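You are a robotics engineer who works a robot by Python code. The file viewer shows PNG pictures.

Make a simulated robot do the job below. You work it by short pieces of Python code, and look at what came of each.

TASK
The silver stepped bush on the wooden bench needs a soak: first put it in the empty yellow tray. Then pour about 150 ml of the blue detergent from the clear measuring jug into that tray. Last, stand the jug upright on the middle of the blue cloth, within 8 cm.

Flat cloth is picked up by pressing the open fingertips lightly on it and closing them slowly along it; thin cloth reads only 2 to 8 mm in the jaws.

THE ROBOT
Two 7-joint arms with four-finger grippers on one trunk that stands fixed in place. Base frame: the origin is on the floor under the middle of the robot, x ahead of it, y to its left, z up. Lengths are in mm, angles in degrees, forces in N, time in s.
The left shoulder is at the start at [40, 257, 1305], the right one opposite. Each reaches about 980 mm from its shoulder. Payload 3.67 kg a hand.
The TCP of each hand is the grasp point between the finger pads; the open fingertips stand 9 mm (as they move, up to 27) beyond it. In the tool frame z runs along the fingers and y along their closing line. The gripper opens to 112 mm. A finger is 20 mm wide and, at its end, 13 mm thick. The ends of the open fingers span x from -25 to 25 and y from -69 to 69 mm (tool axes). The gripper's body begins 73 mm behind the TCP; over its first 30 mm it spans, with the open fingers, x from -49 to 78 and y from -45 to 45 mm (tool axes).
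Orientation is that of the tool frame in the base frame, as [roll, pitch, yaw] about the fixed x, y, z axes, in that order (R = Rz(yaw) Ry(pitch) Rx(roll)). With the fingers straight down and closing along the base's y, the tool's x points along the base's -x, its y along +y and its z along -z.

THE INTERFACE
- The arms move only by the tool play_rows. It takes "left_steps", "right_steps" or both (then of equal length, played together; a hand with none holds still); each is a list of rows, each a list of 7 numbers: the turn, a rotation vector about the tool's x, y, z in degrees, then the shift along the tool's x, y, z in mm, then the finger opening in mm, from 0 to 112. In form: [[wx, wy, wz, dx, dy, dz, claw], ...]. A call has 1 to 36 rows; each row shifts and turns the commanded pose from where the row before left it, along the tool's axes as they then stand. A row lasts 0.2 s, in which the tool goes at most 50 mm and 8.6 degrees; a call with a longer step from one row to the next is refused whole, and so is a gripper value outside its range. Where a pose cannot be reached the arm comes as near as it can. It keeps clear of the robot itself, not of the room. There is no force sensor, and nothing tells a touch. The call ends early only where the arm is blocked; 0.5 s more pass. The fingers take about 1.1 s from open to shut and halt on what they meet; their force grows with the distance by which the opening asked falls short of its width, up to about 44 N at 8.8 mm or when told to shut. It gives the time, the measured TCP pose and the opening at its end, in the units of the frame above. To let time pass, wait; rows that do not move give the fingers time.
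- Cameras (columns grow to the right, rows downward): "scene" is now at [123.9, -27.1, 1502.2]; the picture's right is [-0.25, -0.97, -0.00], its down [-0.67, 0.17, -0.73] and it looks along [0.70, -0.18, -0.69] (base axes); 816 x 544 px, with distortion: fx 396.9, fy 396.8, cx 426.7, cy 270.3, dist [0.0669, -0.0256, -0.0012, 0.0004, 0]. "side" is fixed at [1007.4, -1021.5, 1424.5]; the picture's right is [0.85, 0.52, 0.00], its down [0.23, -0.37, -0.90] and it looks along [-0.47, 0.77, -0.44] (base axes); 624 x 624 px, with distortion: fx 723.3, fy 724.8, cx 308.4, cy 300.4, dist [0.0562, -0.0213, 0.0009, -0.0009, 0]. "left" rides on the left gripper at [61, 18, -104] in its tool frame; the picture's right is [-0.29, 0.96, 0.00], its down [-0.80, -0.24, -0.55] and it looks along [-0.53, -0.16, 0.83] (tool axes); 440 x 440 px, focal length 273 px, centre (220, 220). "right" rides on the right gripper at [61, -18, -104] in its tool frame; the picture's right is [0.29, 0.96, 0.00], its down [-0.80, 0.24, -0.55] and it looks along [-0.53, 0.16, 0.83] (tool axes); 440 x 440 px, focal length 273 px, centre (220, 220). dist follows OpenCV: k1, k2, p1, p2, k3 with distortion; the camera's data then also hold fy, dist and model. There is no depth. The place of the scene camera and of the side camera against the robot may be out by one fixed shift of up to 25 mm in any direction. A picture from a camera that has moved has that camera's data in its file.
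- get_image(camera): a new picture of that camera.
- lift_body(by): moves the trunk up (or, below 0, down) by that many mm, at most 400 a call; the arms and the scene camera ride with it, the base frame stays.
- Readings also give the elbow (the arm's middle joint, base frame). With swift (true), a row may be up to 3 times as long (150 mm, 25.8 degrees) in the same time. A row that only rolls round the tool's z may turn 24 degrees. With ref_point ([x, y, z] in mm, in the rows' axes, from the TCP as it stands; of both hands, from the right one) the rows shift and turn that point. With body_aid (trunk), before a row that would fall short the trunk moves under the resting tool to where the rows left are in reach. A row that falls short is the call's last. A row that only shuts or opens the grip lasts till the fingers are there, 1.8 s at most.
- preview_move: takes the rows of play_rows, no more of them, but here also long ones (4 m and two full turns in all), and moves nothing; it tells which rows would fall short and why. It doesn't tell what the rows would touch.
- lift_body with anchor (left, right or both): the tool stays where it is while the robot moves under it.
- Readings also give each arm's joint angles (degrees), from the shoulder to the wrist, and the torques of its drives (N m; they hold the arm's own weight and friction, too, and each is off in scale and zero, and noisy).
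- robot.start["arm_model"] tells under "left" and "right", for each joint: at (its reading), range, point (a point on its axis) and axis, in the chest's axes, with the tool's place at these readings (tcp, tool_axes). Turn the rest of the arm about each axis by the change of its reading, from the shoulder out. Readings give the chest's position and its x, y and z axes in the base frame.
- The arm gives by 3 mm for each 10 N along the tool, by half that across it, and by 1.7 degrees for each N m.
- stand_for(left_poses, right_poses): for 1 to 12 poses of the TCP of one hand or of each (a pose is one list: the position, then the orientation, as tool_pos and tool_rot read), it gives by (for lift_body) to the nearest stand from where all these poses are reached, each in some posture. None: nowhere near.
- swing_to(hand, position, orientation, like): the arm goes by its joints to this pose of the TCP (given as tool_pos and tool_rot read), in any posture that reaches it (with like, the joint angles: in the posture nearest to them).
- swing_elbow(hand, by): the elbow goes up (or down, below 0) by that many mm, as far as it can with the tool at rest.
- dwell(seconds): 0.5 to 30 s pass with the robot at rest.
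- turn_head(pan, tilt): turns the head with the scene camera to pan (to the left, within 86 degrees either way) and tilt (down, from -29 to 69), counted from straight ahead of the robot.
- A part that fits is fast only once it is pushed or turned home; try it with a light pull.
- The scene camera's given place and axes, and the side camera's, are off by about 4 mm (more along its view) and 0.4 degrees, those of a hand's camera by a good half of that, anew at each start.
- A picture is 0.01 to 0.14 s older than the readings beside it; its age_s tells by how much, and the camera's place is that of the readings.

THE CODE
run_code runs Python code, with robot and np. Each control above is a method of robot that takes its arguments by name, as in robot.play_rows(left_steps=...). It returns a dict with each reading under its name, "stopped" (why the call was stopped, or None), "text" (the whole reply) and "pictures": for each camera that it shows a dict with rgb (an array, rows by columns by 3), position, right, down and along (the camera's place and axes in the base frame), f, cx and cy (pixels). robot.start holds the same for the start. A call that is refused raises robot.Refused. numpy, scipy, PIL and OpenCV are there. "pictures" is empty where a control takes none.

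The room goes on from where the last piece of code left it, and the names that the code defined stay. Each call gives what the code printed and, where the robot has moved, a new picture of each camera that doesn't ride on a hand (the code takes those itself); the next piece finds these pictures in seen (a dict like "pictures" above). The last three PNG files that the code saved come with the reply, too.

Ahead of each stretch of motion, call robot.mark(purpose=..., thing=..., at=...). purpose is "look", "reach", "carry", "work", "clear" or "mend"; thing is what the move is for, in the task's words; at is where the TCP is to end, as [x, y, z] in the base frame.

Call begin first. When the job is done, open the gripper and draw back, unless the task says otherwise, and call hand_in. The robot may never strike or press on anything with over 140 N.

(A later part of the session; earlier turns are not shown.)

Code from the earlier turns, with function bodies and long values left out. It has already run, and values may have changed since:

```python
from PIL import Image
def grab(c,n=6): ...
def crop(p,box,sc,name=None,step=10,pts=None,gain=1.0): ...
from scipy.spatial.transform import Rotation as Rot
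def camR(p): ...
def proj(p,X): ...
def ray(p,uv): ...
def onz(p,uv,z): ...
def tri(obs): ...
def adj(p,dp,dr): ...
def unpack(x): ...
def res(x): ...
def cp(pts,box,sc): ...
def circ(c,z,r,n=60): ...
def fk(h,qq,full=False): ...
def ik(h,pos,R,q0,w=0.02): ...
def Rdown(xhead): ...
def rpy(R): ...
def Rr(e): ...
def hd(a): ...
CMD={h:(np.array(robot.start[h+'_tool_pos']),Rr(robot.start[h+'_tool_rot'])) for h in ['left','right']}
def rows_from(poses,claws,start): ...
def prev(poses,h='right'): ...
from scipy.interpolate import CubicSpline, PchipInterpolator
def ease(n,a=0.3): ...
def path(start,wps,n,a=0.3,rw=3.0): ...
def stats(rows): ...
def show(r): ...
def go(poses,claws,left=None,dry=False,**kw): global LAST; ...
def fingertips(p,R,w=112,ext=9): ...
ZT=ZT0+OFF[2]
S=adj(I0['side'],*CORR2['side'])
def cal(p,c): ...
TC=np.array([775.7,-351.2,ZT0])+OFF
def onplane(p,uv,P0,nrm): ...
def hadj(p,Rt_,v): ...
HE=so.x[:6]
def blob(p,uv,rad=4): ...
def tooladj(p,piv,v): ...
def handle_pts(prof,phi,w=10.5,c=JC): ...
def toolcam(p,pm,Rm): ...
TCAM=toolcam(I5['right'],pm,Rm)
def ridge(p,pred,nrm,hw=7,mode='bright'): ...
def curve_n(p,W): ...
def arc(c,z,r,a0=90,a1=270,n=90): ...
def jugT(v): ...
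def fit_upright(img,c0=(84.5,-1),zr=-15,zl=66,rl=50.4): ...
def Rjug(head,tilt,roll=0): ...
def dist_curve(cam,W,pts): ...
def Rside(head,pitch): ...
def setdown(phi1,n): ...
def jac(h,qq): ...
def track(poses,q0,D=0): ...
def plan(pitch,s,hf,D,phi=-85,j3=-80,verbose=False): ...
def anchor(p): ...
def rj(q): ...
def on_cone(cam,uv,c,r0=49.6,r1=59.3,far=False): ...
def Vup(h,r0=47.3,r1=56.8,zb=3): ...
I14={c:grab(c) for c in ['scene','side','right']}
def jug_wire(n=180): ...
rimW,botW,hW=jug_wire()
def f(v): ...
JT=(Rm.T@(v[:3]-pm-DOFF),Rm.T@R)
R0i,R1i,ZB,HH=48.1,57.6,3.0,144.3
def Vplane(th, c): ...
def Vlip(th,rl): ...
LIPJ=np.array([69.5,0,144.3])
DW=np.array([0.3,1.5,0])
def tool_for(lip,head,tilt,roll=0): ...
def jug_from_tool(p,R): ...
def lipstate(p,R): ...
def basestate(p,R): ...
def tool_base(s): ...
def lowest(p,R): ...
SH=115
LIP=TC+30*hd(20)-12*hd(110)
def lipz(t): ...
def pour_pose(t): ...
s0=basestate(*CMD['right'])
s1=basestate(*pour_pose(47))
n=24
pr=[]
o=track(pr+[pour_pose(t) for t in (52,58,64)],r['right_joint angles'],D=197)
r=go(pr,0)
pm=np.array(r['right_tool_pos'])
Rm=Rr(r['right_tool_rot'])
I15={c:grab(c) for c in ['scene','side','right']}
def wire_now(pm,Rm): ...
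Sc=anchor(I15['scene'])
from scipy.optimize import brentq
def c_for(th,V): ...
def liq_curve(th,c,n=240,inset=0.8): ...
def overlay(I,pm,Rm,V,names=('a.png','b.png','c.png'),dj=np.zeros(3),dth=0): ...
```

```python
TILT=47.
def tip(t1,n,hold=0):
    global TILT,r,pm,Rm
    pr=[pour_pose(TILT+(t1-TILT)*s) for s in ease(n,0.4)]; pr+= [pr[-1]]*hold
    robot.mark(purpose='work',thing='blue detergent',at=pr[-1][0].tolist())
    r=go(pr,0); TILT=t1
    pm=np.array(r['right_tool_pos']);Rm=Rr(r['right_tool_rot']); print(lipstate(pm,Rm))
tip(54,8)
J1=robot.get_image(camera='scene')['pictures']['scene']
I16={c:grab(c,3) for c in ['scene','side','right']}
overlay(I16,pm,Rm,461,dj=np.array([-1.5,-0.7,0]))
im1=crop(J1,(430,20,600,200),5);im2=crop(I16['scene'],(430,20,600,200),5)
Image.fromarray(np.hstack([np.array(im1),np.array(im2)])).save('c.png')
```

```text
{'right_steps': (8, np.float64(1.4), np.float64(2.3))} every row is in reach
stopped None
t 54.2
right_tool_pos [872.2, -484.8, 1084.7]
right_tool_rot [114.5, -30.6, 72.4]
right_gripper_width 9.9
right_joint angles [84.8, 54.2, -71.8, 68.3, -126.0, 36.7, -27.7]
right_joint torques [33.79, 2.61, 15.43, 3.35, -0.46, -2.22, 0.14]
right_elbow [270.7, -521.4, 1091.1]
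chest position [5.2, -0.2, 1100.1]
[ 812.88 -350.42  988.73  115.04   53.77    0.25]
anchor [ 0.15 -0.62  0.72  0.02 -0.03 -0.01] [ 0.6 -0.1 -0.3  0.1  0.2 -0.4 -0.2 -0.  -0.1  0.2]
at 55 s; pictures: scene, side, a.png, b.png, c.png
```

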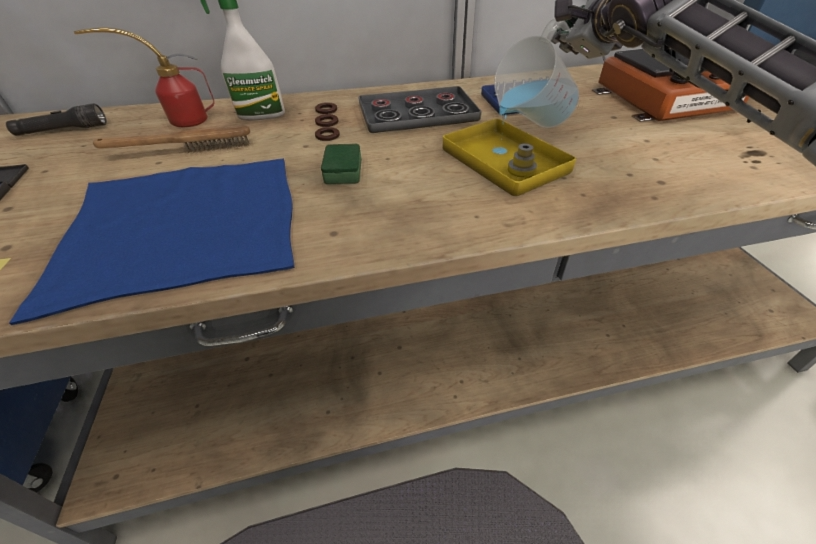

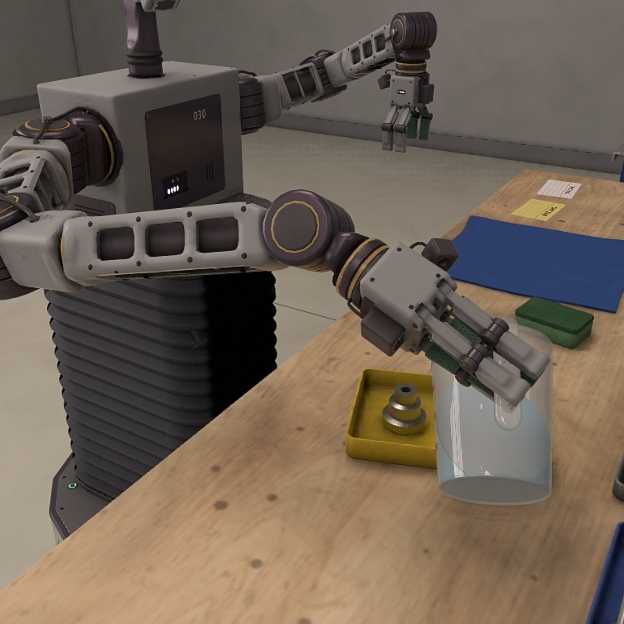

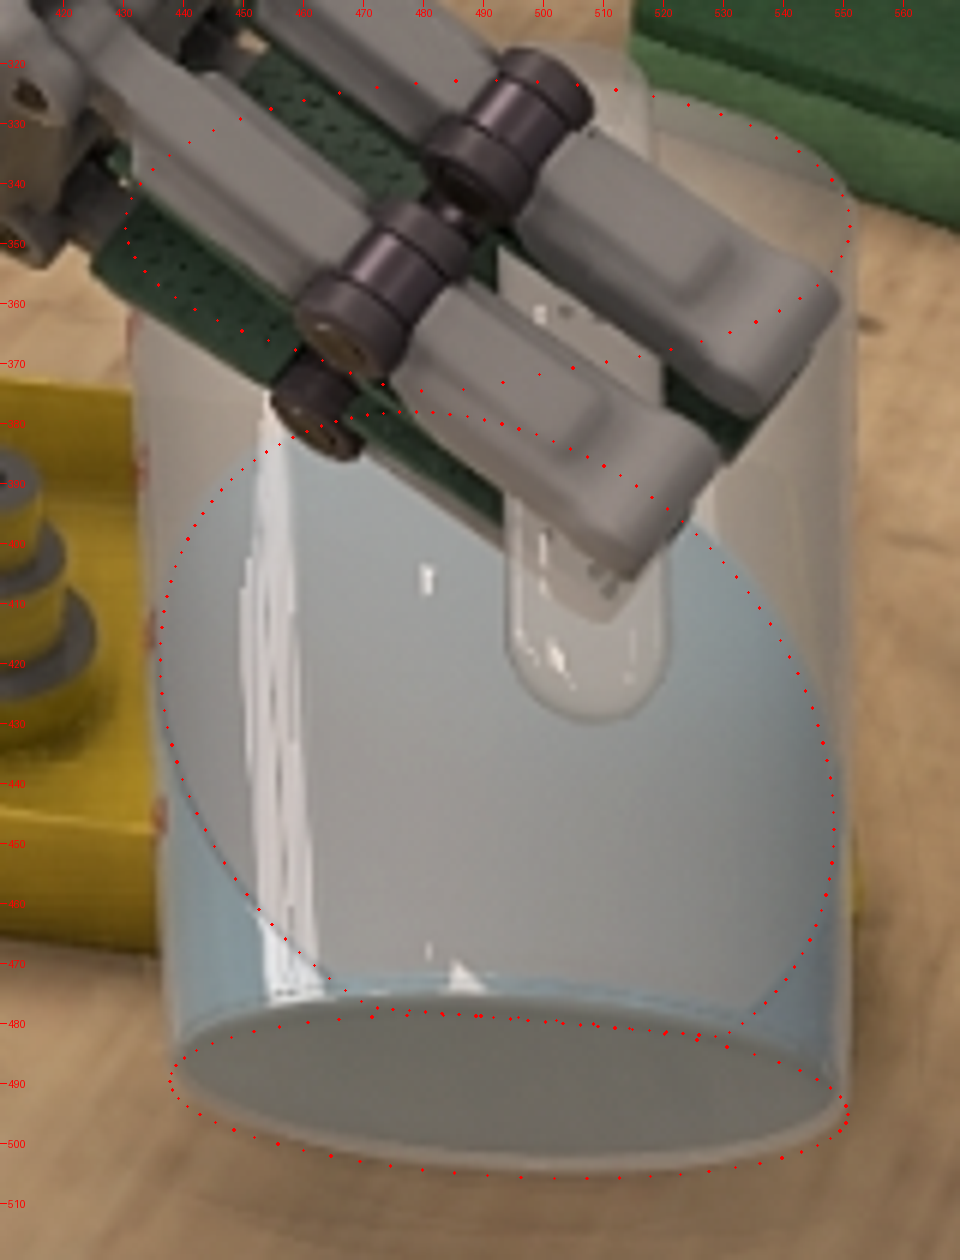

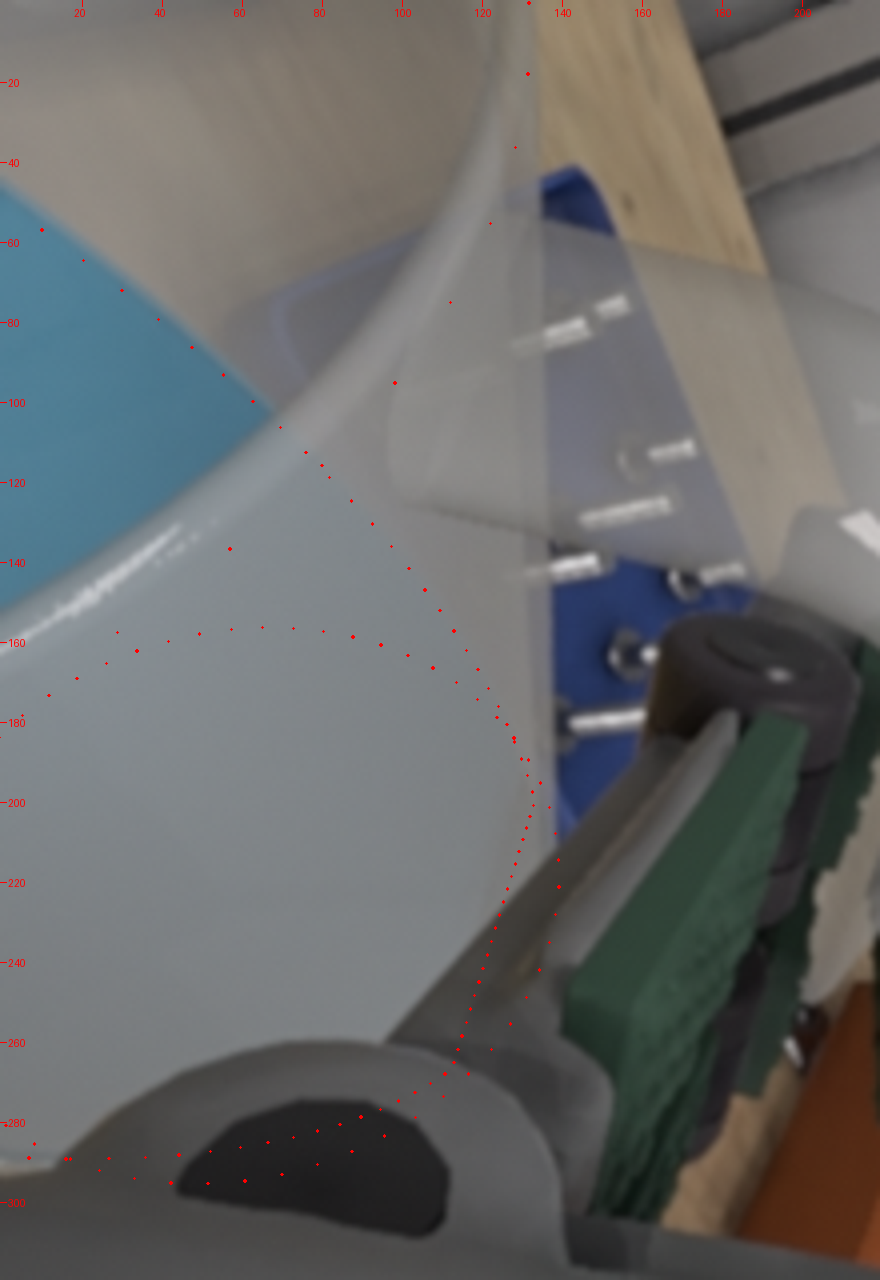

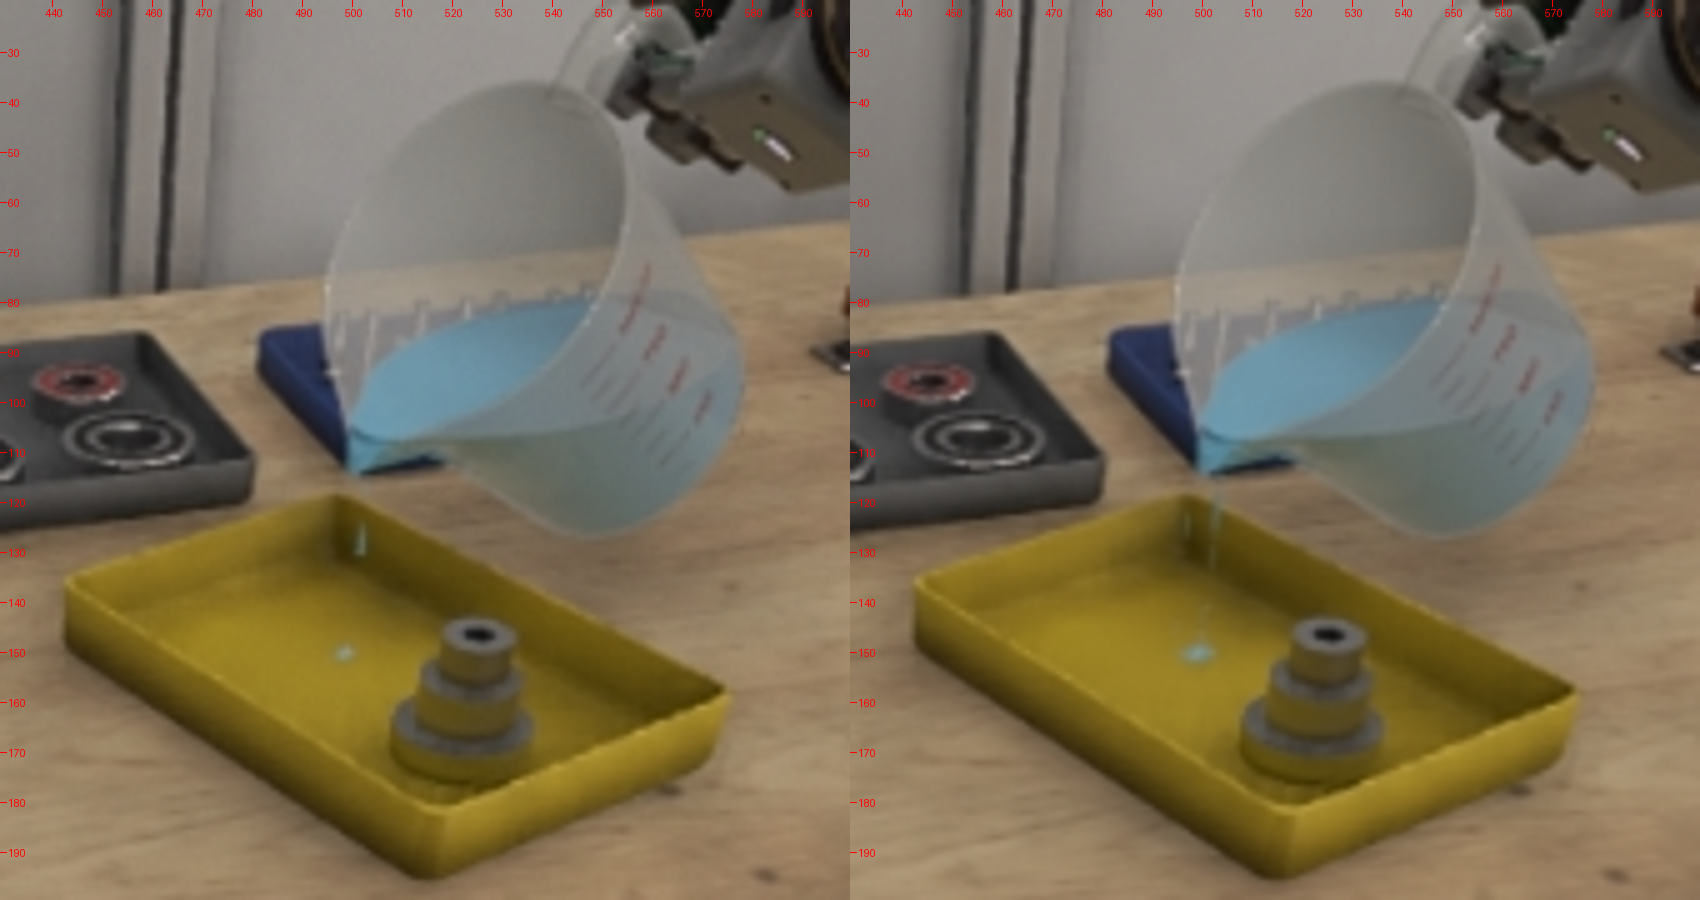

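```python
import time
JCAM=dict(TCAM); JCAM['position']=JT[1].T@(TCAM['position']-JT[0])
for k in ['right','down','along']: JCAM[k]=JT[1].T@TCAM[k]
def far_wall(uv,inset=0.8):
    d=ray(JCAM,uv); o=JCAM['position']; k=(R1i-R0i)/(HH-ZB); r0=R0i-inset-k*ZB
    a=d[0]**2+d[1]**2-(k*d[2])**2; b=2*(o[0]*d[0]+o[1]*d[1]-k*d[2]*(r0+k*o[2])); c=o[0]**2+o[1]**2-(r0+k*o[2])**2
    return o+d*(-b+np.sqrt(b*b-4*a*c))/(2*a)
def gauge(img,Rm,cols=(4,10,16,22,28,34),dth=0):
    g=img['rgb'].astype(float); bl=(g[...,2]-g[...,0])/(g.sum(2)/3+1); Rj=Rm@JT[1]; up=Rj[2]; th=np.degrees(np.arccos(up[2])); cs=[]; pts=[]
    for u in cols:
        col=bl[:,u-1:u+2].mean(1); vmax=int(150-0.66*u); hi=np.percentile(col[20:vmax],95); 
        if hi<0.3: continue
        idx=np.where(col[:vmax]>0.75*hi)[0]; i=idx[idx>=8][0]; lo=col[max(i-9,0):max(i-5,1)].mean(); mid=(hi+lo)/2
        j=i
        while col[j-1]>mid and j>1: j-=1
        v=j-1+(mid-col[j-1])/(col[j]-col[j-1]); X=far_wall((u,v)); cs.append(X@up); pts.append((u,round(v,1),X.round(0)))
    return th,np.median(cs),Vplane(th,np.median(cs)),np.std(cs),pts
R15=Rr([120.0,-35.5,69.5]); R14=Rr([-176.9,-54.7,1.4]); R16=Rm.copy()
for I_,R_ in [(I14,R14),(I15,R15),(I16,R16)]:
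    t0=time.time(); o=gauge(I_['right'],R_); print(np.round(o[:4],2),c_for(o[0],461),o[4][::5],time.time()-t0)
for th,V in [(58,360),(61,311),(63,311)]:
    X=liq_curve(th,c_for(th,V),240); uv=proj(JCAM,X); m=(uv[:,0]>0)&(uv[:,0]<40)&(uv[:,1]<170); print(th,V,uv[m].round(0).tolist())
```

```text
[  0.46  62.14 466.34   0.18] 61.50692011055444 [(4, np.float64(88.1), array([ 26., -44.,  62.])), (34, np.float64(88.0), array([ 13., -49.,  62.]))] 0.015166282653808594
[ 47.05  41.44 472.34   0.08] 40.535863314639045 [(4, np.float64(52.9), array([ 19., -49.,  81.])), (34, np.float64(72.7), array([ 10., -51.,  72.]))] 0.008822917938232422
[ 53.77  34.67 465.53   0.09] 34.34922785334626 [(4, np.float64(48.5), array([ 18., -50.,  83.])), (34, np.float64(71.8), array([ 10., -51.,  72.]))] 0.009045124053955078
58 360 [[37.0, 88.0], [33.0, 85.0], [28.0, 81.0], [23.0, 77.0], [18.0, 73.0], [13.0, 69.0], [7.0, 65.0], [1.0, 61.0]]
61 311 [[39.0, 97.0], [34.0, 93.0], [29.0, 89.0], [24.0, 85.0], [19.0, 81.0], [14.0, 77.0], [8.0, 73.0], [3.0, 69.0]]
63 311 [[39.0, 98.0], [34.0, 94.0], [30.0, 89.0], [24.0, 85.0], [19.0, 81.0], [13.0, 76.0], [8.0, 72.0], [2.0, 67.0]]
at 55 s; pictures: none, as the robot has not moved
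```

```python
LOG=[]
def tipq(t1,n):
    global TILT,r,pm,Rm
    pr=[pour_pose(TILT+(t1-TILT)*s) for s in ease(n,0.4)]
    r=robot.play_rows(right_steps=rows_from(pr,[0]*n,CMD['right'])); CMD['right']=pr[-1]; TILT=t1
    pm=np.array(r['right_tool_pos']);Rm=Rr(r['right_tool_rot'])
def look():
    g=robot.get_image(camera='right'); p=g['pictures']['right']
    Rn=camR(p).T@camR(I16['right'])@R16
    o=gauge(p,Rn); LOG.append((g.get('taken'),round(o[0],2),round(o[2],1),round(o[3],2))); return o[2]
print(look(),LOG)
robot.mark(purpose='work',thing='blue detergent',at=pour_pose(59)[0].tolist())
tipq(59,8); print(r['t'],lipstate(pm,Rm))
back=False
for i in range(6):
    V=look()
    if i==0: J2=robot.get_image(camera='scene')['pictures']['scene']
    if V<335: tipq(48,4); back=True; break
for l in LOG: print(l)
print(back)
crop(J2,(430,20,600,200),5,'c.png')
```

```text
460.82334297617996 [('', np.float64(53.77), np.float64(460.8), np.float64(0.08))]
60.5 [ 812.11 -347.73  978.67  115.12   58.62    0.21]
('', np.float64(53.77), np.float64(460.8), np.float64(0.08))
('', np.float64(58.79), np.float64(419.6), np.float64(0.1))
('', np.float64(58.79), np.float64(415.8), np.float64(0.08))
('', np.float64(58.79), np.float64(413.8), np.float64(0.07))
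('', np.float64(58.79), np.float64(410.7), np.float64(0.08))
('', np.float64(58.79), np.float64(410.4), np.float64(0.09))
('', np.float64(58.79), np.float64(407.7), np.float64(0.09))
False
at 61 s; pictures: scene, side, c.png
```

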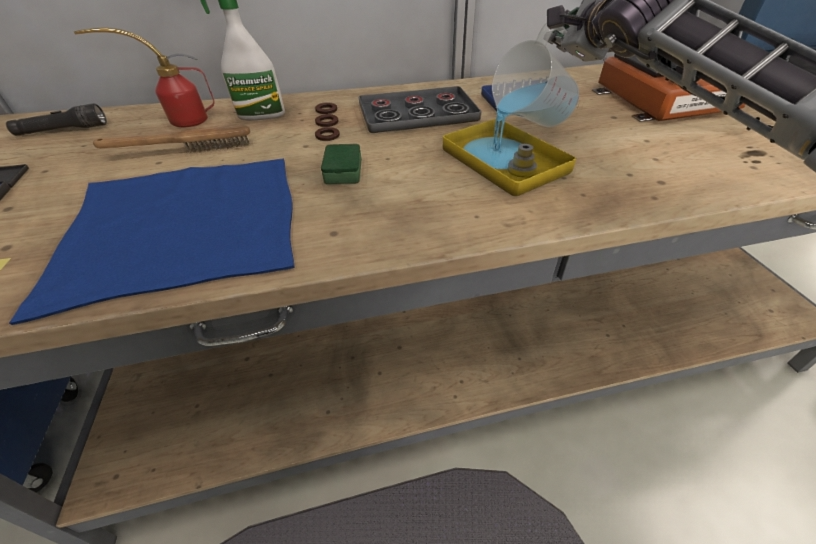

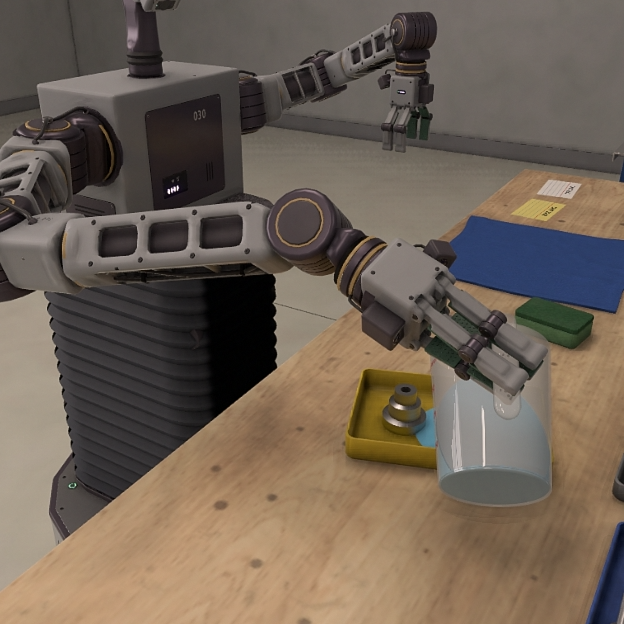

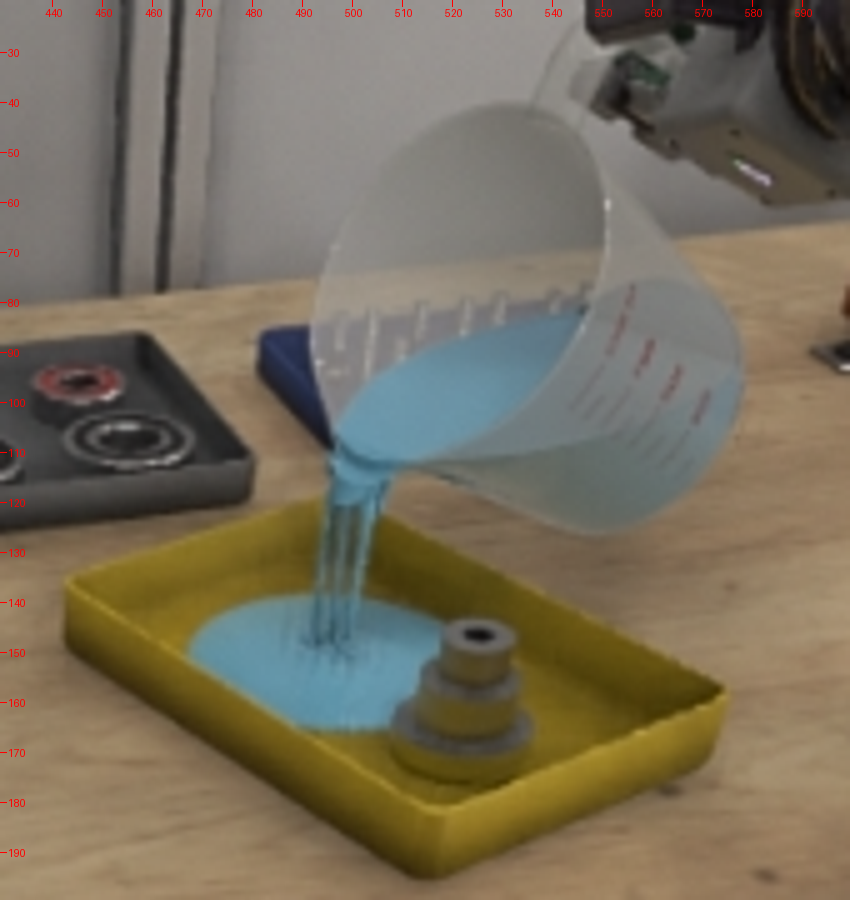

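```python
LOG=[]
V=look()
robot.mark(purpose='work',thing='blue detergent',at=pour_pose(63)[0].tolist())
if V>345: tipq(63,6); print(r['t'],lipstate(pm,Rm))
hist=[]
for i in range(80):
    V=look(); hist.append(V)
    if np.mean(hist[-2:])<326: break
    if len(hist)>=8 and hist[-8]-V<0.8:
        d=robot.dwell(seconds=0.5); LOG.append(('dwell',d['t'])); hist=hist[-1:]
        if sum(l[0]=='dwell' for l in LOG)>5: break
pr=[pour_pose(t) for t in (60,55.5,51.5,49,48)]
r=robot.play_rows(right_steps=rows_from(pr,[0]*5,CMD['right'])); CMD['right']=pr[-1]; TILT=48
pm=np.array(r['right_tool_pos']);Rm=Rr(r['right_tool_rot']); print(r['t'],lipstate(pm,Rm))
print([(l[2] if l[0]!='dwell' else l) and float(l[2] if l[0]!='dwell' else -l[1]) for l in LOG])
I17={c:grab(c) for c in ['scene','side','right']}
print(np.round(gauge(I17['right'],Rm)[:4],2))
overlay(I17,pm,Rm,311,dj=np.array([-1.5,-0.7,0]))
crop(I17['scene'],(430,20,600,200),6,'c.png')
```

```text
65.9 [ 812.98 -349.23  966.46  115.14   63.16    0.3 ]
67.4 [ 809.86 -349.25 1002.41  115.45   48.2     0.29]
[363.7, 328.9, 326.6, 324.8]
[ 48.2   28.42 324.83   0.08]
anchor [ 0.25 -0.65  0.67  0.02 -0.03 -0.01] [ 0.6 -0.  -0.2  0.1  0.1 -0.4 -0.2 -0.  -0.1  0.2]
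at 69 s; pictures: scene, side, a.png, b.png, c.png
```

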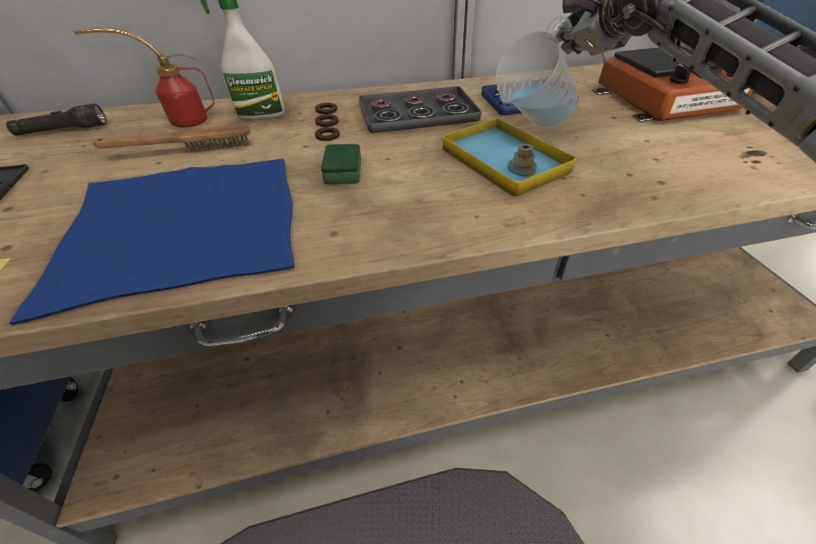

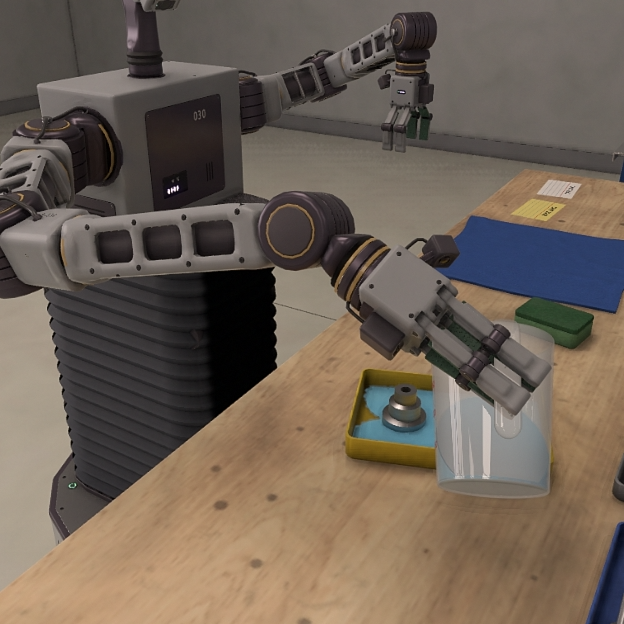

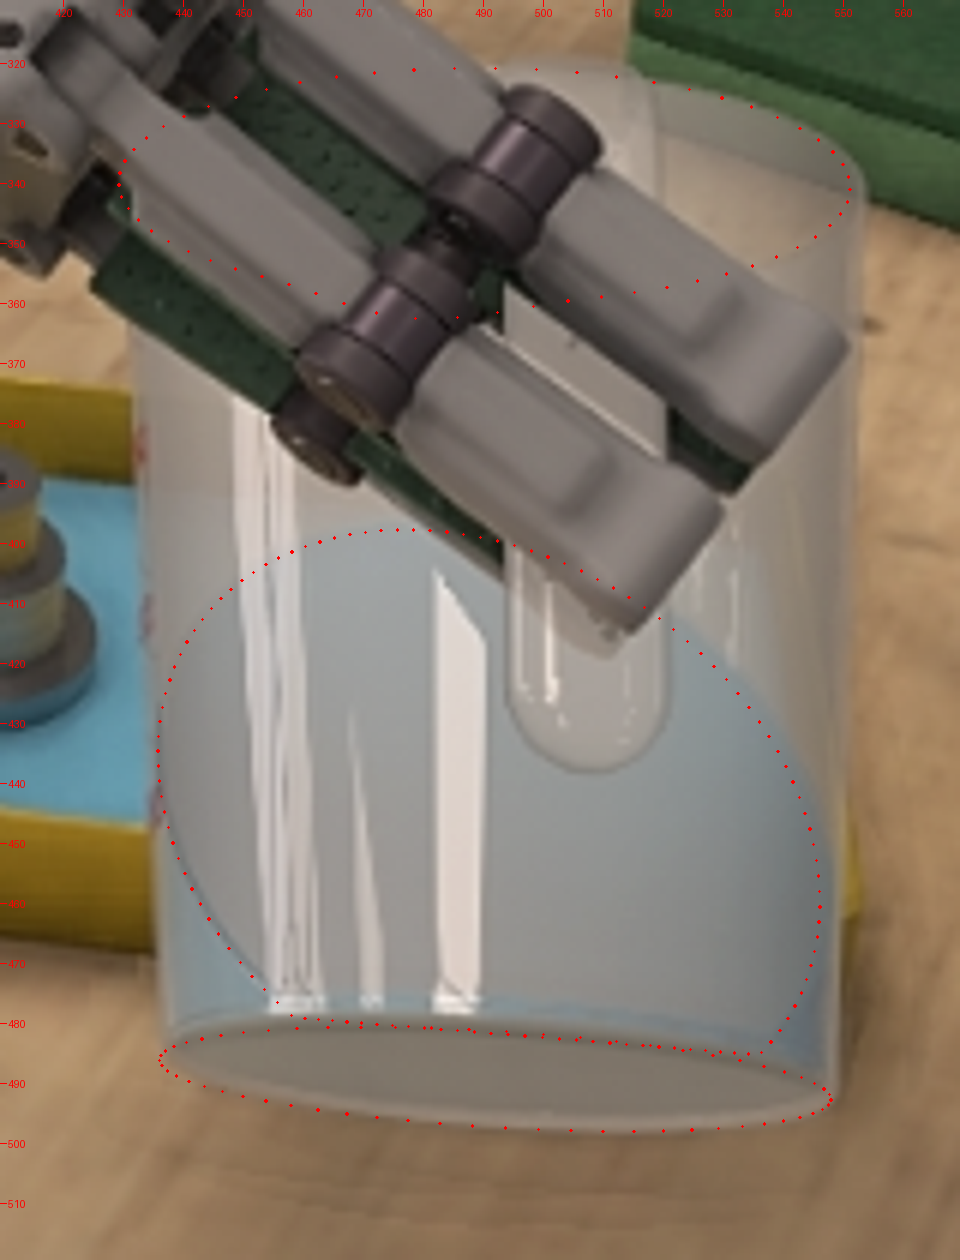

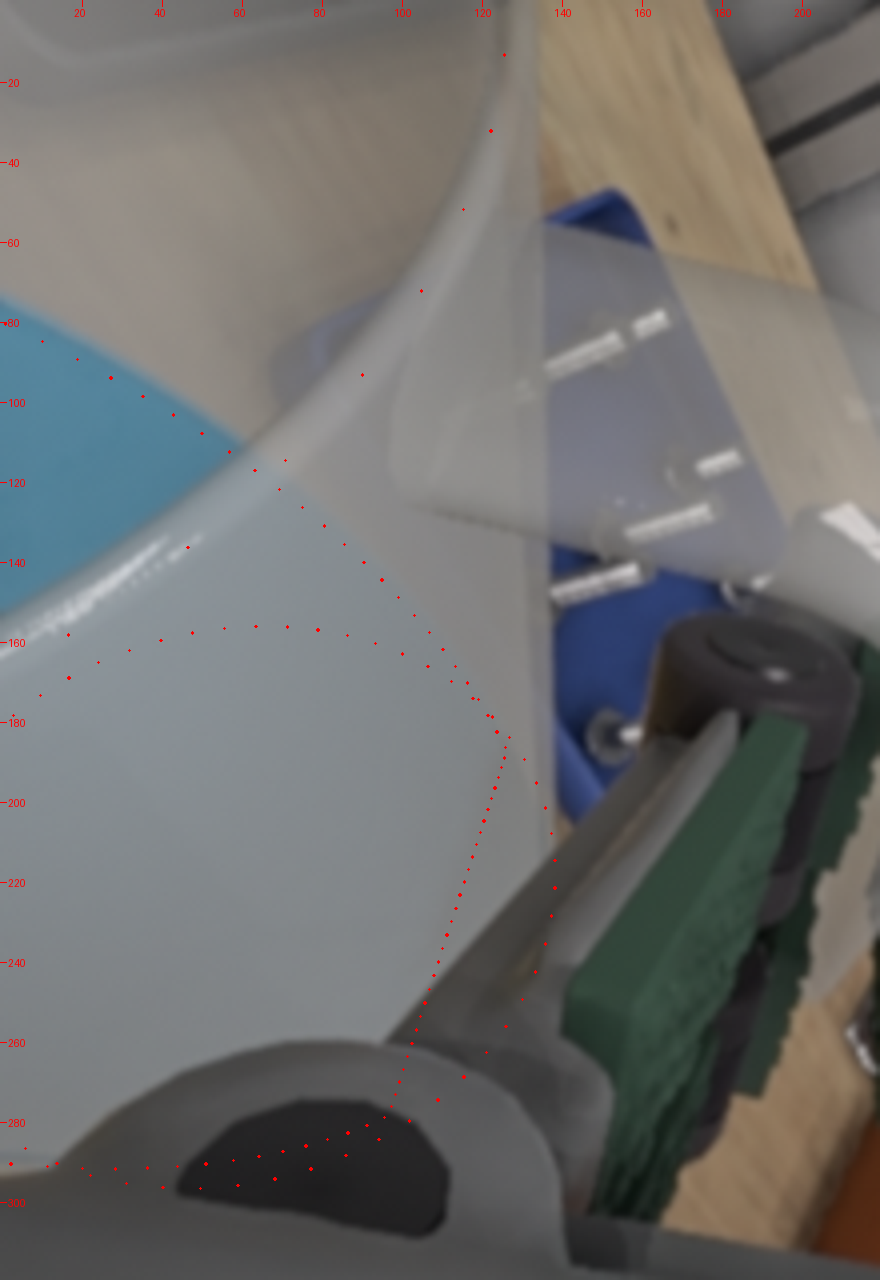

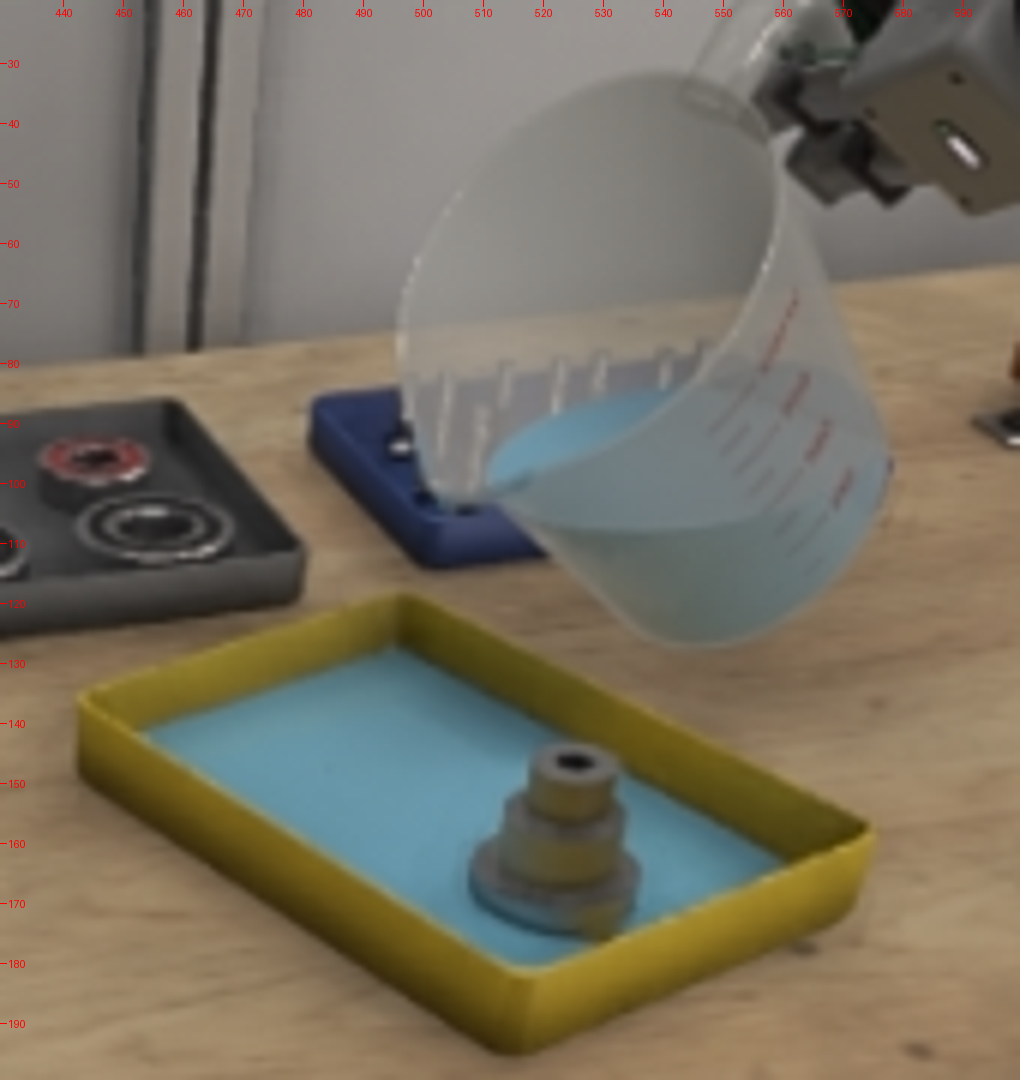

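```python
CL=np.array([715.0,221.4,ZT+2.5]); HF=135
s0=basestate(*CMD['right']); print(s0)
K=np.array([0,0.18,0.42,0.72,0.92,1.0])
XY=np.array([s0[:2],[828,-400],[765,-230],[722,20],[715,190],CL[:2]])
LOW=np.array([lowest(*CMD['right']),75,95,85,48,24]); TL=np.array([s0[4],27,4,0,0,0]); HD=np.array([s0[3],117,122,130,134,HF])
# arc-length-like timing
tt=np.linspace(0,1,400)
def st_at(u):
    xy=PchipInterpolator(K,XY)(u); tl=float(PchipInterpolator(K,TL)(u)); lo=float(PchipInterpolator(K,LOW)(u))
    return np.r_[xy,ZT+lo+49.4*np.sin(np.radians(tl))+(1-np.cos(np.radians(tl))),float(PchipInterpolator(K,HD)(u)),tl,0]
A=np.array([st_at(u) for u in tt]); ds=np.sqrt((np.diff(A[:,:3],axis=0)**2).sum(1)+(6*np.diff(A[:,4]))**2); sl=np.r_[0,np.cumsum(ds)]; sl/=sl[-1]
pr=[tool_base(st_at(np.interp(s,sl,tt))) for s in ease(34,0.25)]
fin=tool_base(np.r_[CL,HF,0,0])
o=track(pr+[fin],r['right_joint angles'],D=203)
for (p_,R_),oo in list(zip(pr+[fin],o))[::2]: print(basestate(p_,R_).round(0),round(lowest(p_,R_)),oo.round(0))
go(pr+[fin],0,dry=True)
```

```text
[ 876.47 -489.25  957.02  115.     48.     -0.  ]
[ 876. -489.  958.  115.   48.    0.] 20 [  85.   52.  -70.   63. -117.   38.  -33.    0.  280. -515. 1091.  675.]
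[ 872. -483.  962.  115.   46.    0.] 26 [  85.   52.  -70.   63. -116.   39.  -33.    0.  280. -515. 1093.  675.]
[ 863. -468.  973.  115.   42.    0.] 39 [  86.   52.  -69.   63. -112.   42.  -33.    0.  281. -515. 1098.  675.]
[ 848. -440.  988.  116.   35.    0.] 59 [  87.   52.  -67.   63. -107.   47.  -32.    0.  282. -514. 1103.  675.]
[ 828. -401.  998.  117.   27.    0.] 75 [  87.   52.  -66.   64. -102.   51.  -29.    0.  282. -513. 1104.  671.]
[ 809. -358. 1000.  118.   19.    0.] 84 [  87.   51.  -64.   66.  -98.   54.  -25.    0.  283. -513. 1102.  665.]
[ 791. -311. 1000.  120.   12.    0.] 90 [  85.   51.  -63.   68.  -94.   55.  -21.    0.  284. -511. 1096.  658.]
[ 773. -258. 1000.  121.    6.    0.] 94 [  84.   50.  -63.   72.  -92.   56.  -15.    0.  287. -508. 1090.  648.]
[ 757. -195.  998.  123.    3.    0.] 95 [  83.   49.  -64.   76.  -93.   55.   -9.    0.  294. -501. 1087.  631.]
[ 743. -131.  995.  125.    1.   -0.] 93 [  83.   45.  -65.   80.  -95.   54.   -3.    0.  307. -486. 1085.  618.]
[731. -65. 991. 127.   0.   0.] 90 [  84.   41.  -67.   81.  -98.   53.    2.    0.  325. -464. 1084.  612.]
[723.   2. 987. 129.   0.   0.] 86 [  85.   35.  -69.   81. -101.   53.    7.    0.  345. -433. 1085.  615.]
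[719.  68. 980. 131.   0.   0.] 79 [  85.   28.  -71.   78. -104.   52.   10.    0.  365. -393. 1086.  626.]
[716. 132. 967. 133.   0.   0.] 67 [  86.   20.  -72.   73. -107.   50.   13.    0.  381. -349. 1086.  642.]
[715. 183. 951. 134.   0.   0.] 51 [  86.   14.  -74.   68. -109.   48.   13.    0.  389. -308. 1084.  659.]
[715. 211. 935. 135.   0.   0.] 34 [  85.   10.  -75.   64. -109.   47.   13.    0.  391. -284. 1079.  671.]
[715. 220. 925. 135.   0.   0.] 25 [  84.    8.  -75.   63. -109.   46.   12.    0.  392. -275. 1075.  675.]
[715. 221. 903. 135.   0.   0.] 2 [  83.    8.  -76.   63. -111.   44.   13.    0.  391. -276. 1065.  674.]
{'right_steps': (35, np.float64(4.0), np.float64(34.4))} every row is in reach
at 69 s; pictures: scene, side
```

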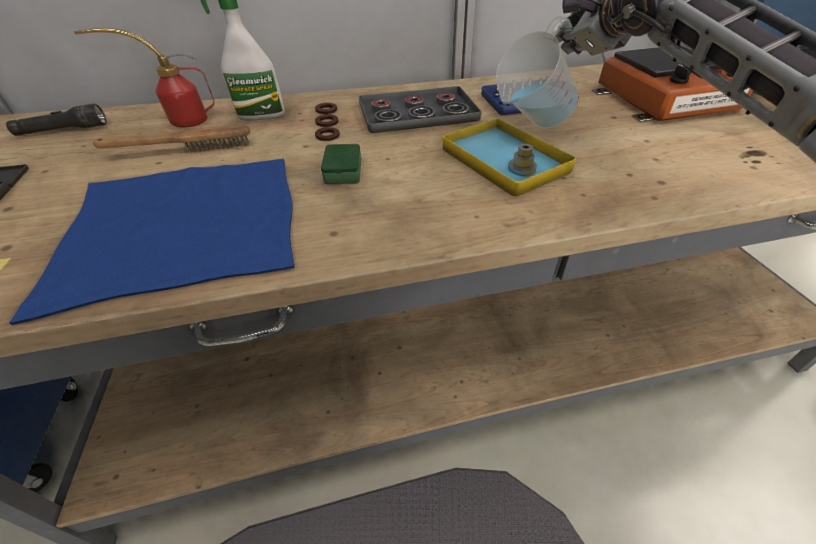

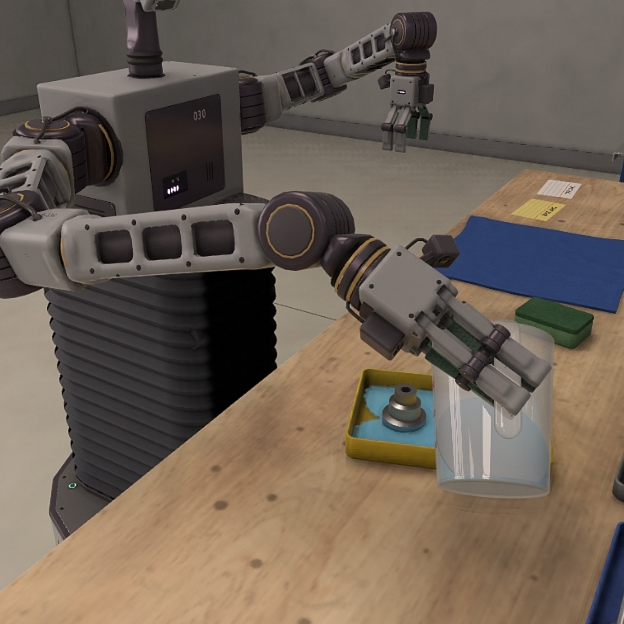

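```python
robot.mark(purpose='carry',thing='clear measuring jug',at=fin[0].tolist())
r=go(pr,0)
pm=np.array(r['right_tool_pos']);Rm=Rr(r['right_tool_rot']); print(basestate(pm,Rm))
I18={c:grab(c) for c in ['scene','side','right']}
Sc=anchor(I18['scene'])
print(np.round(gauge(I18['right'],Rm)[:4],2))
crop(I18['side'],(480,130,624,310),6,'a.png',gain=1.1,pts=proj(S,wire_now(pm,Rm)))
crop(I18['side'],(330,350,580,540),5,'b.png')
crop(I18['scene'],(80,70,300,270),5,'c.png',pts=proj(Sc,wire_now(pm,Rm)))
```

```text
{'right_steps': (34, np.float64(4.0), np.float64(34.4))} every row is in reach
stopped None
t 76.5
right_tool_pos [780.5, 153.1, 1005.8]
right_tool_rot [-176.8, -54.4, 41.7]
right_gripper_width 9.9
right_joint angles [84.4, 8.9, -75.8, 64.6, -110.6, 45.5, 13.9]
right_joint torques [35.11, -0.71, 14.33, 3.99, 0.29, -1.96, 0.3]
right_elbow [391.7, -279.5, 1078.0]
chest position [4.6, 2.5, 1104.1]
[716.2  222.18 921.68 134.8    0.35   0.13]
anchor [ 2.52 -0.73 -1.59 -0.01 -0.06  0.04] [ 3.1 -0.1 -0.4  0.8  1.5 -1.4 -1.9  9.9 -0.4 -6. ]
[  0.37  43.29 309.71   0.18]
at 77 s; pictures: scene, side, a.png, b.png, c.png
```

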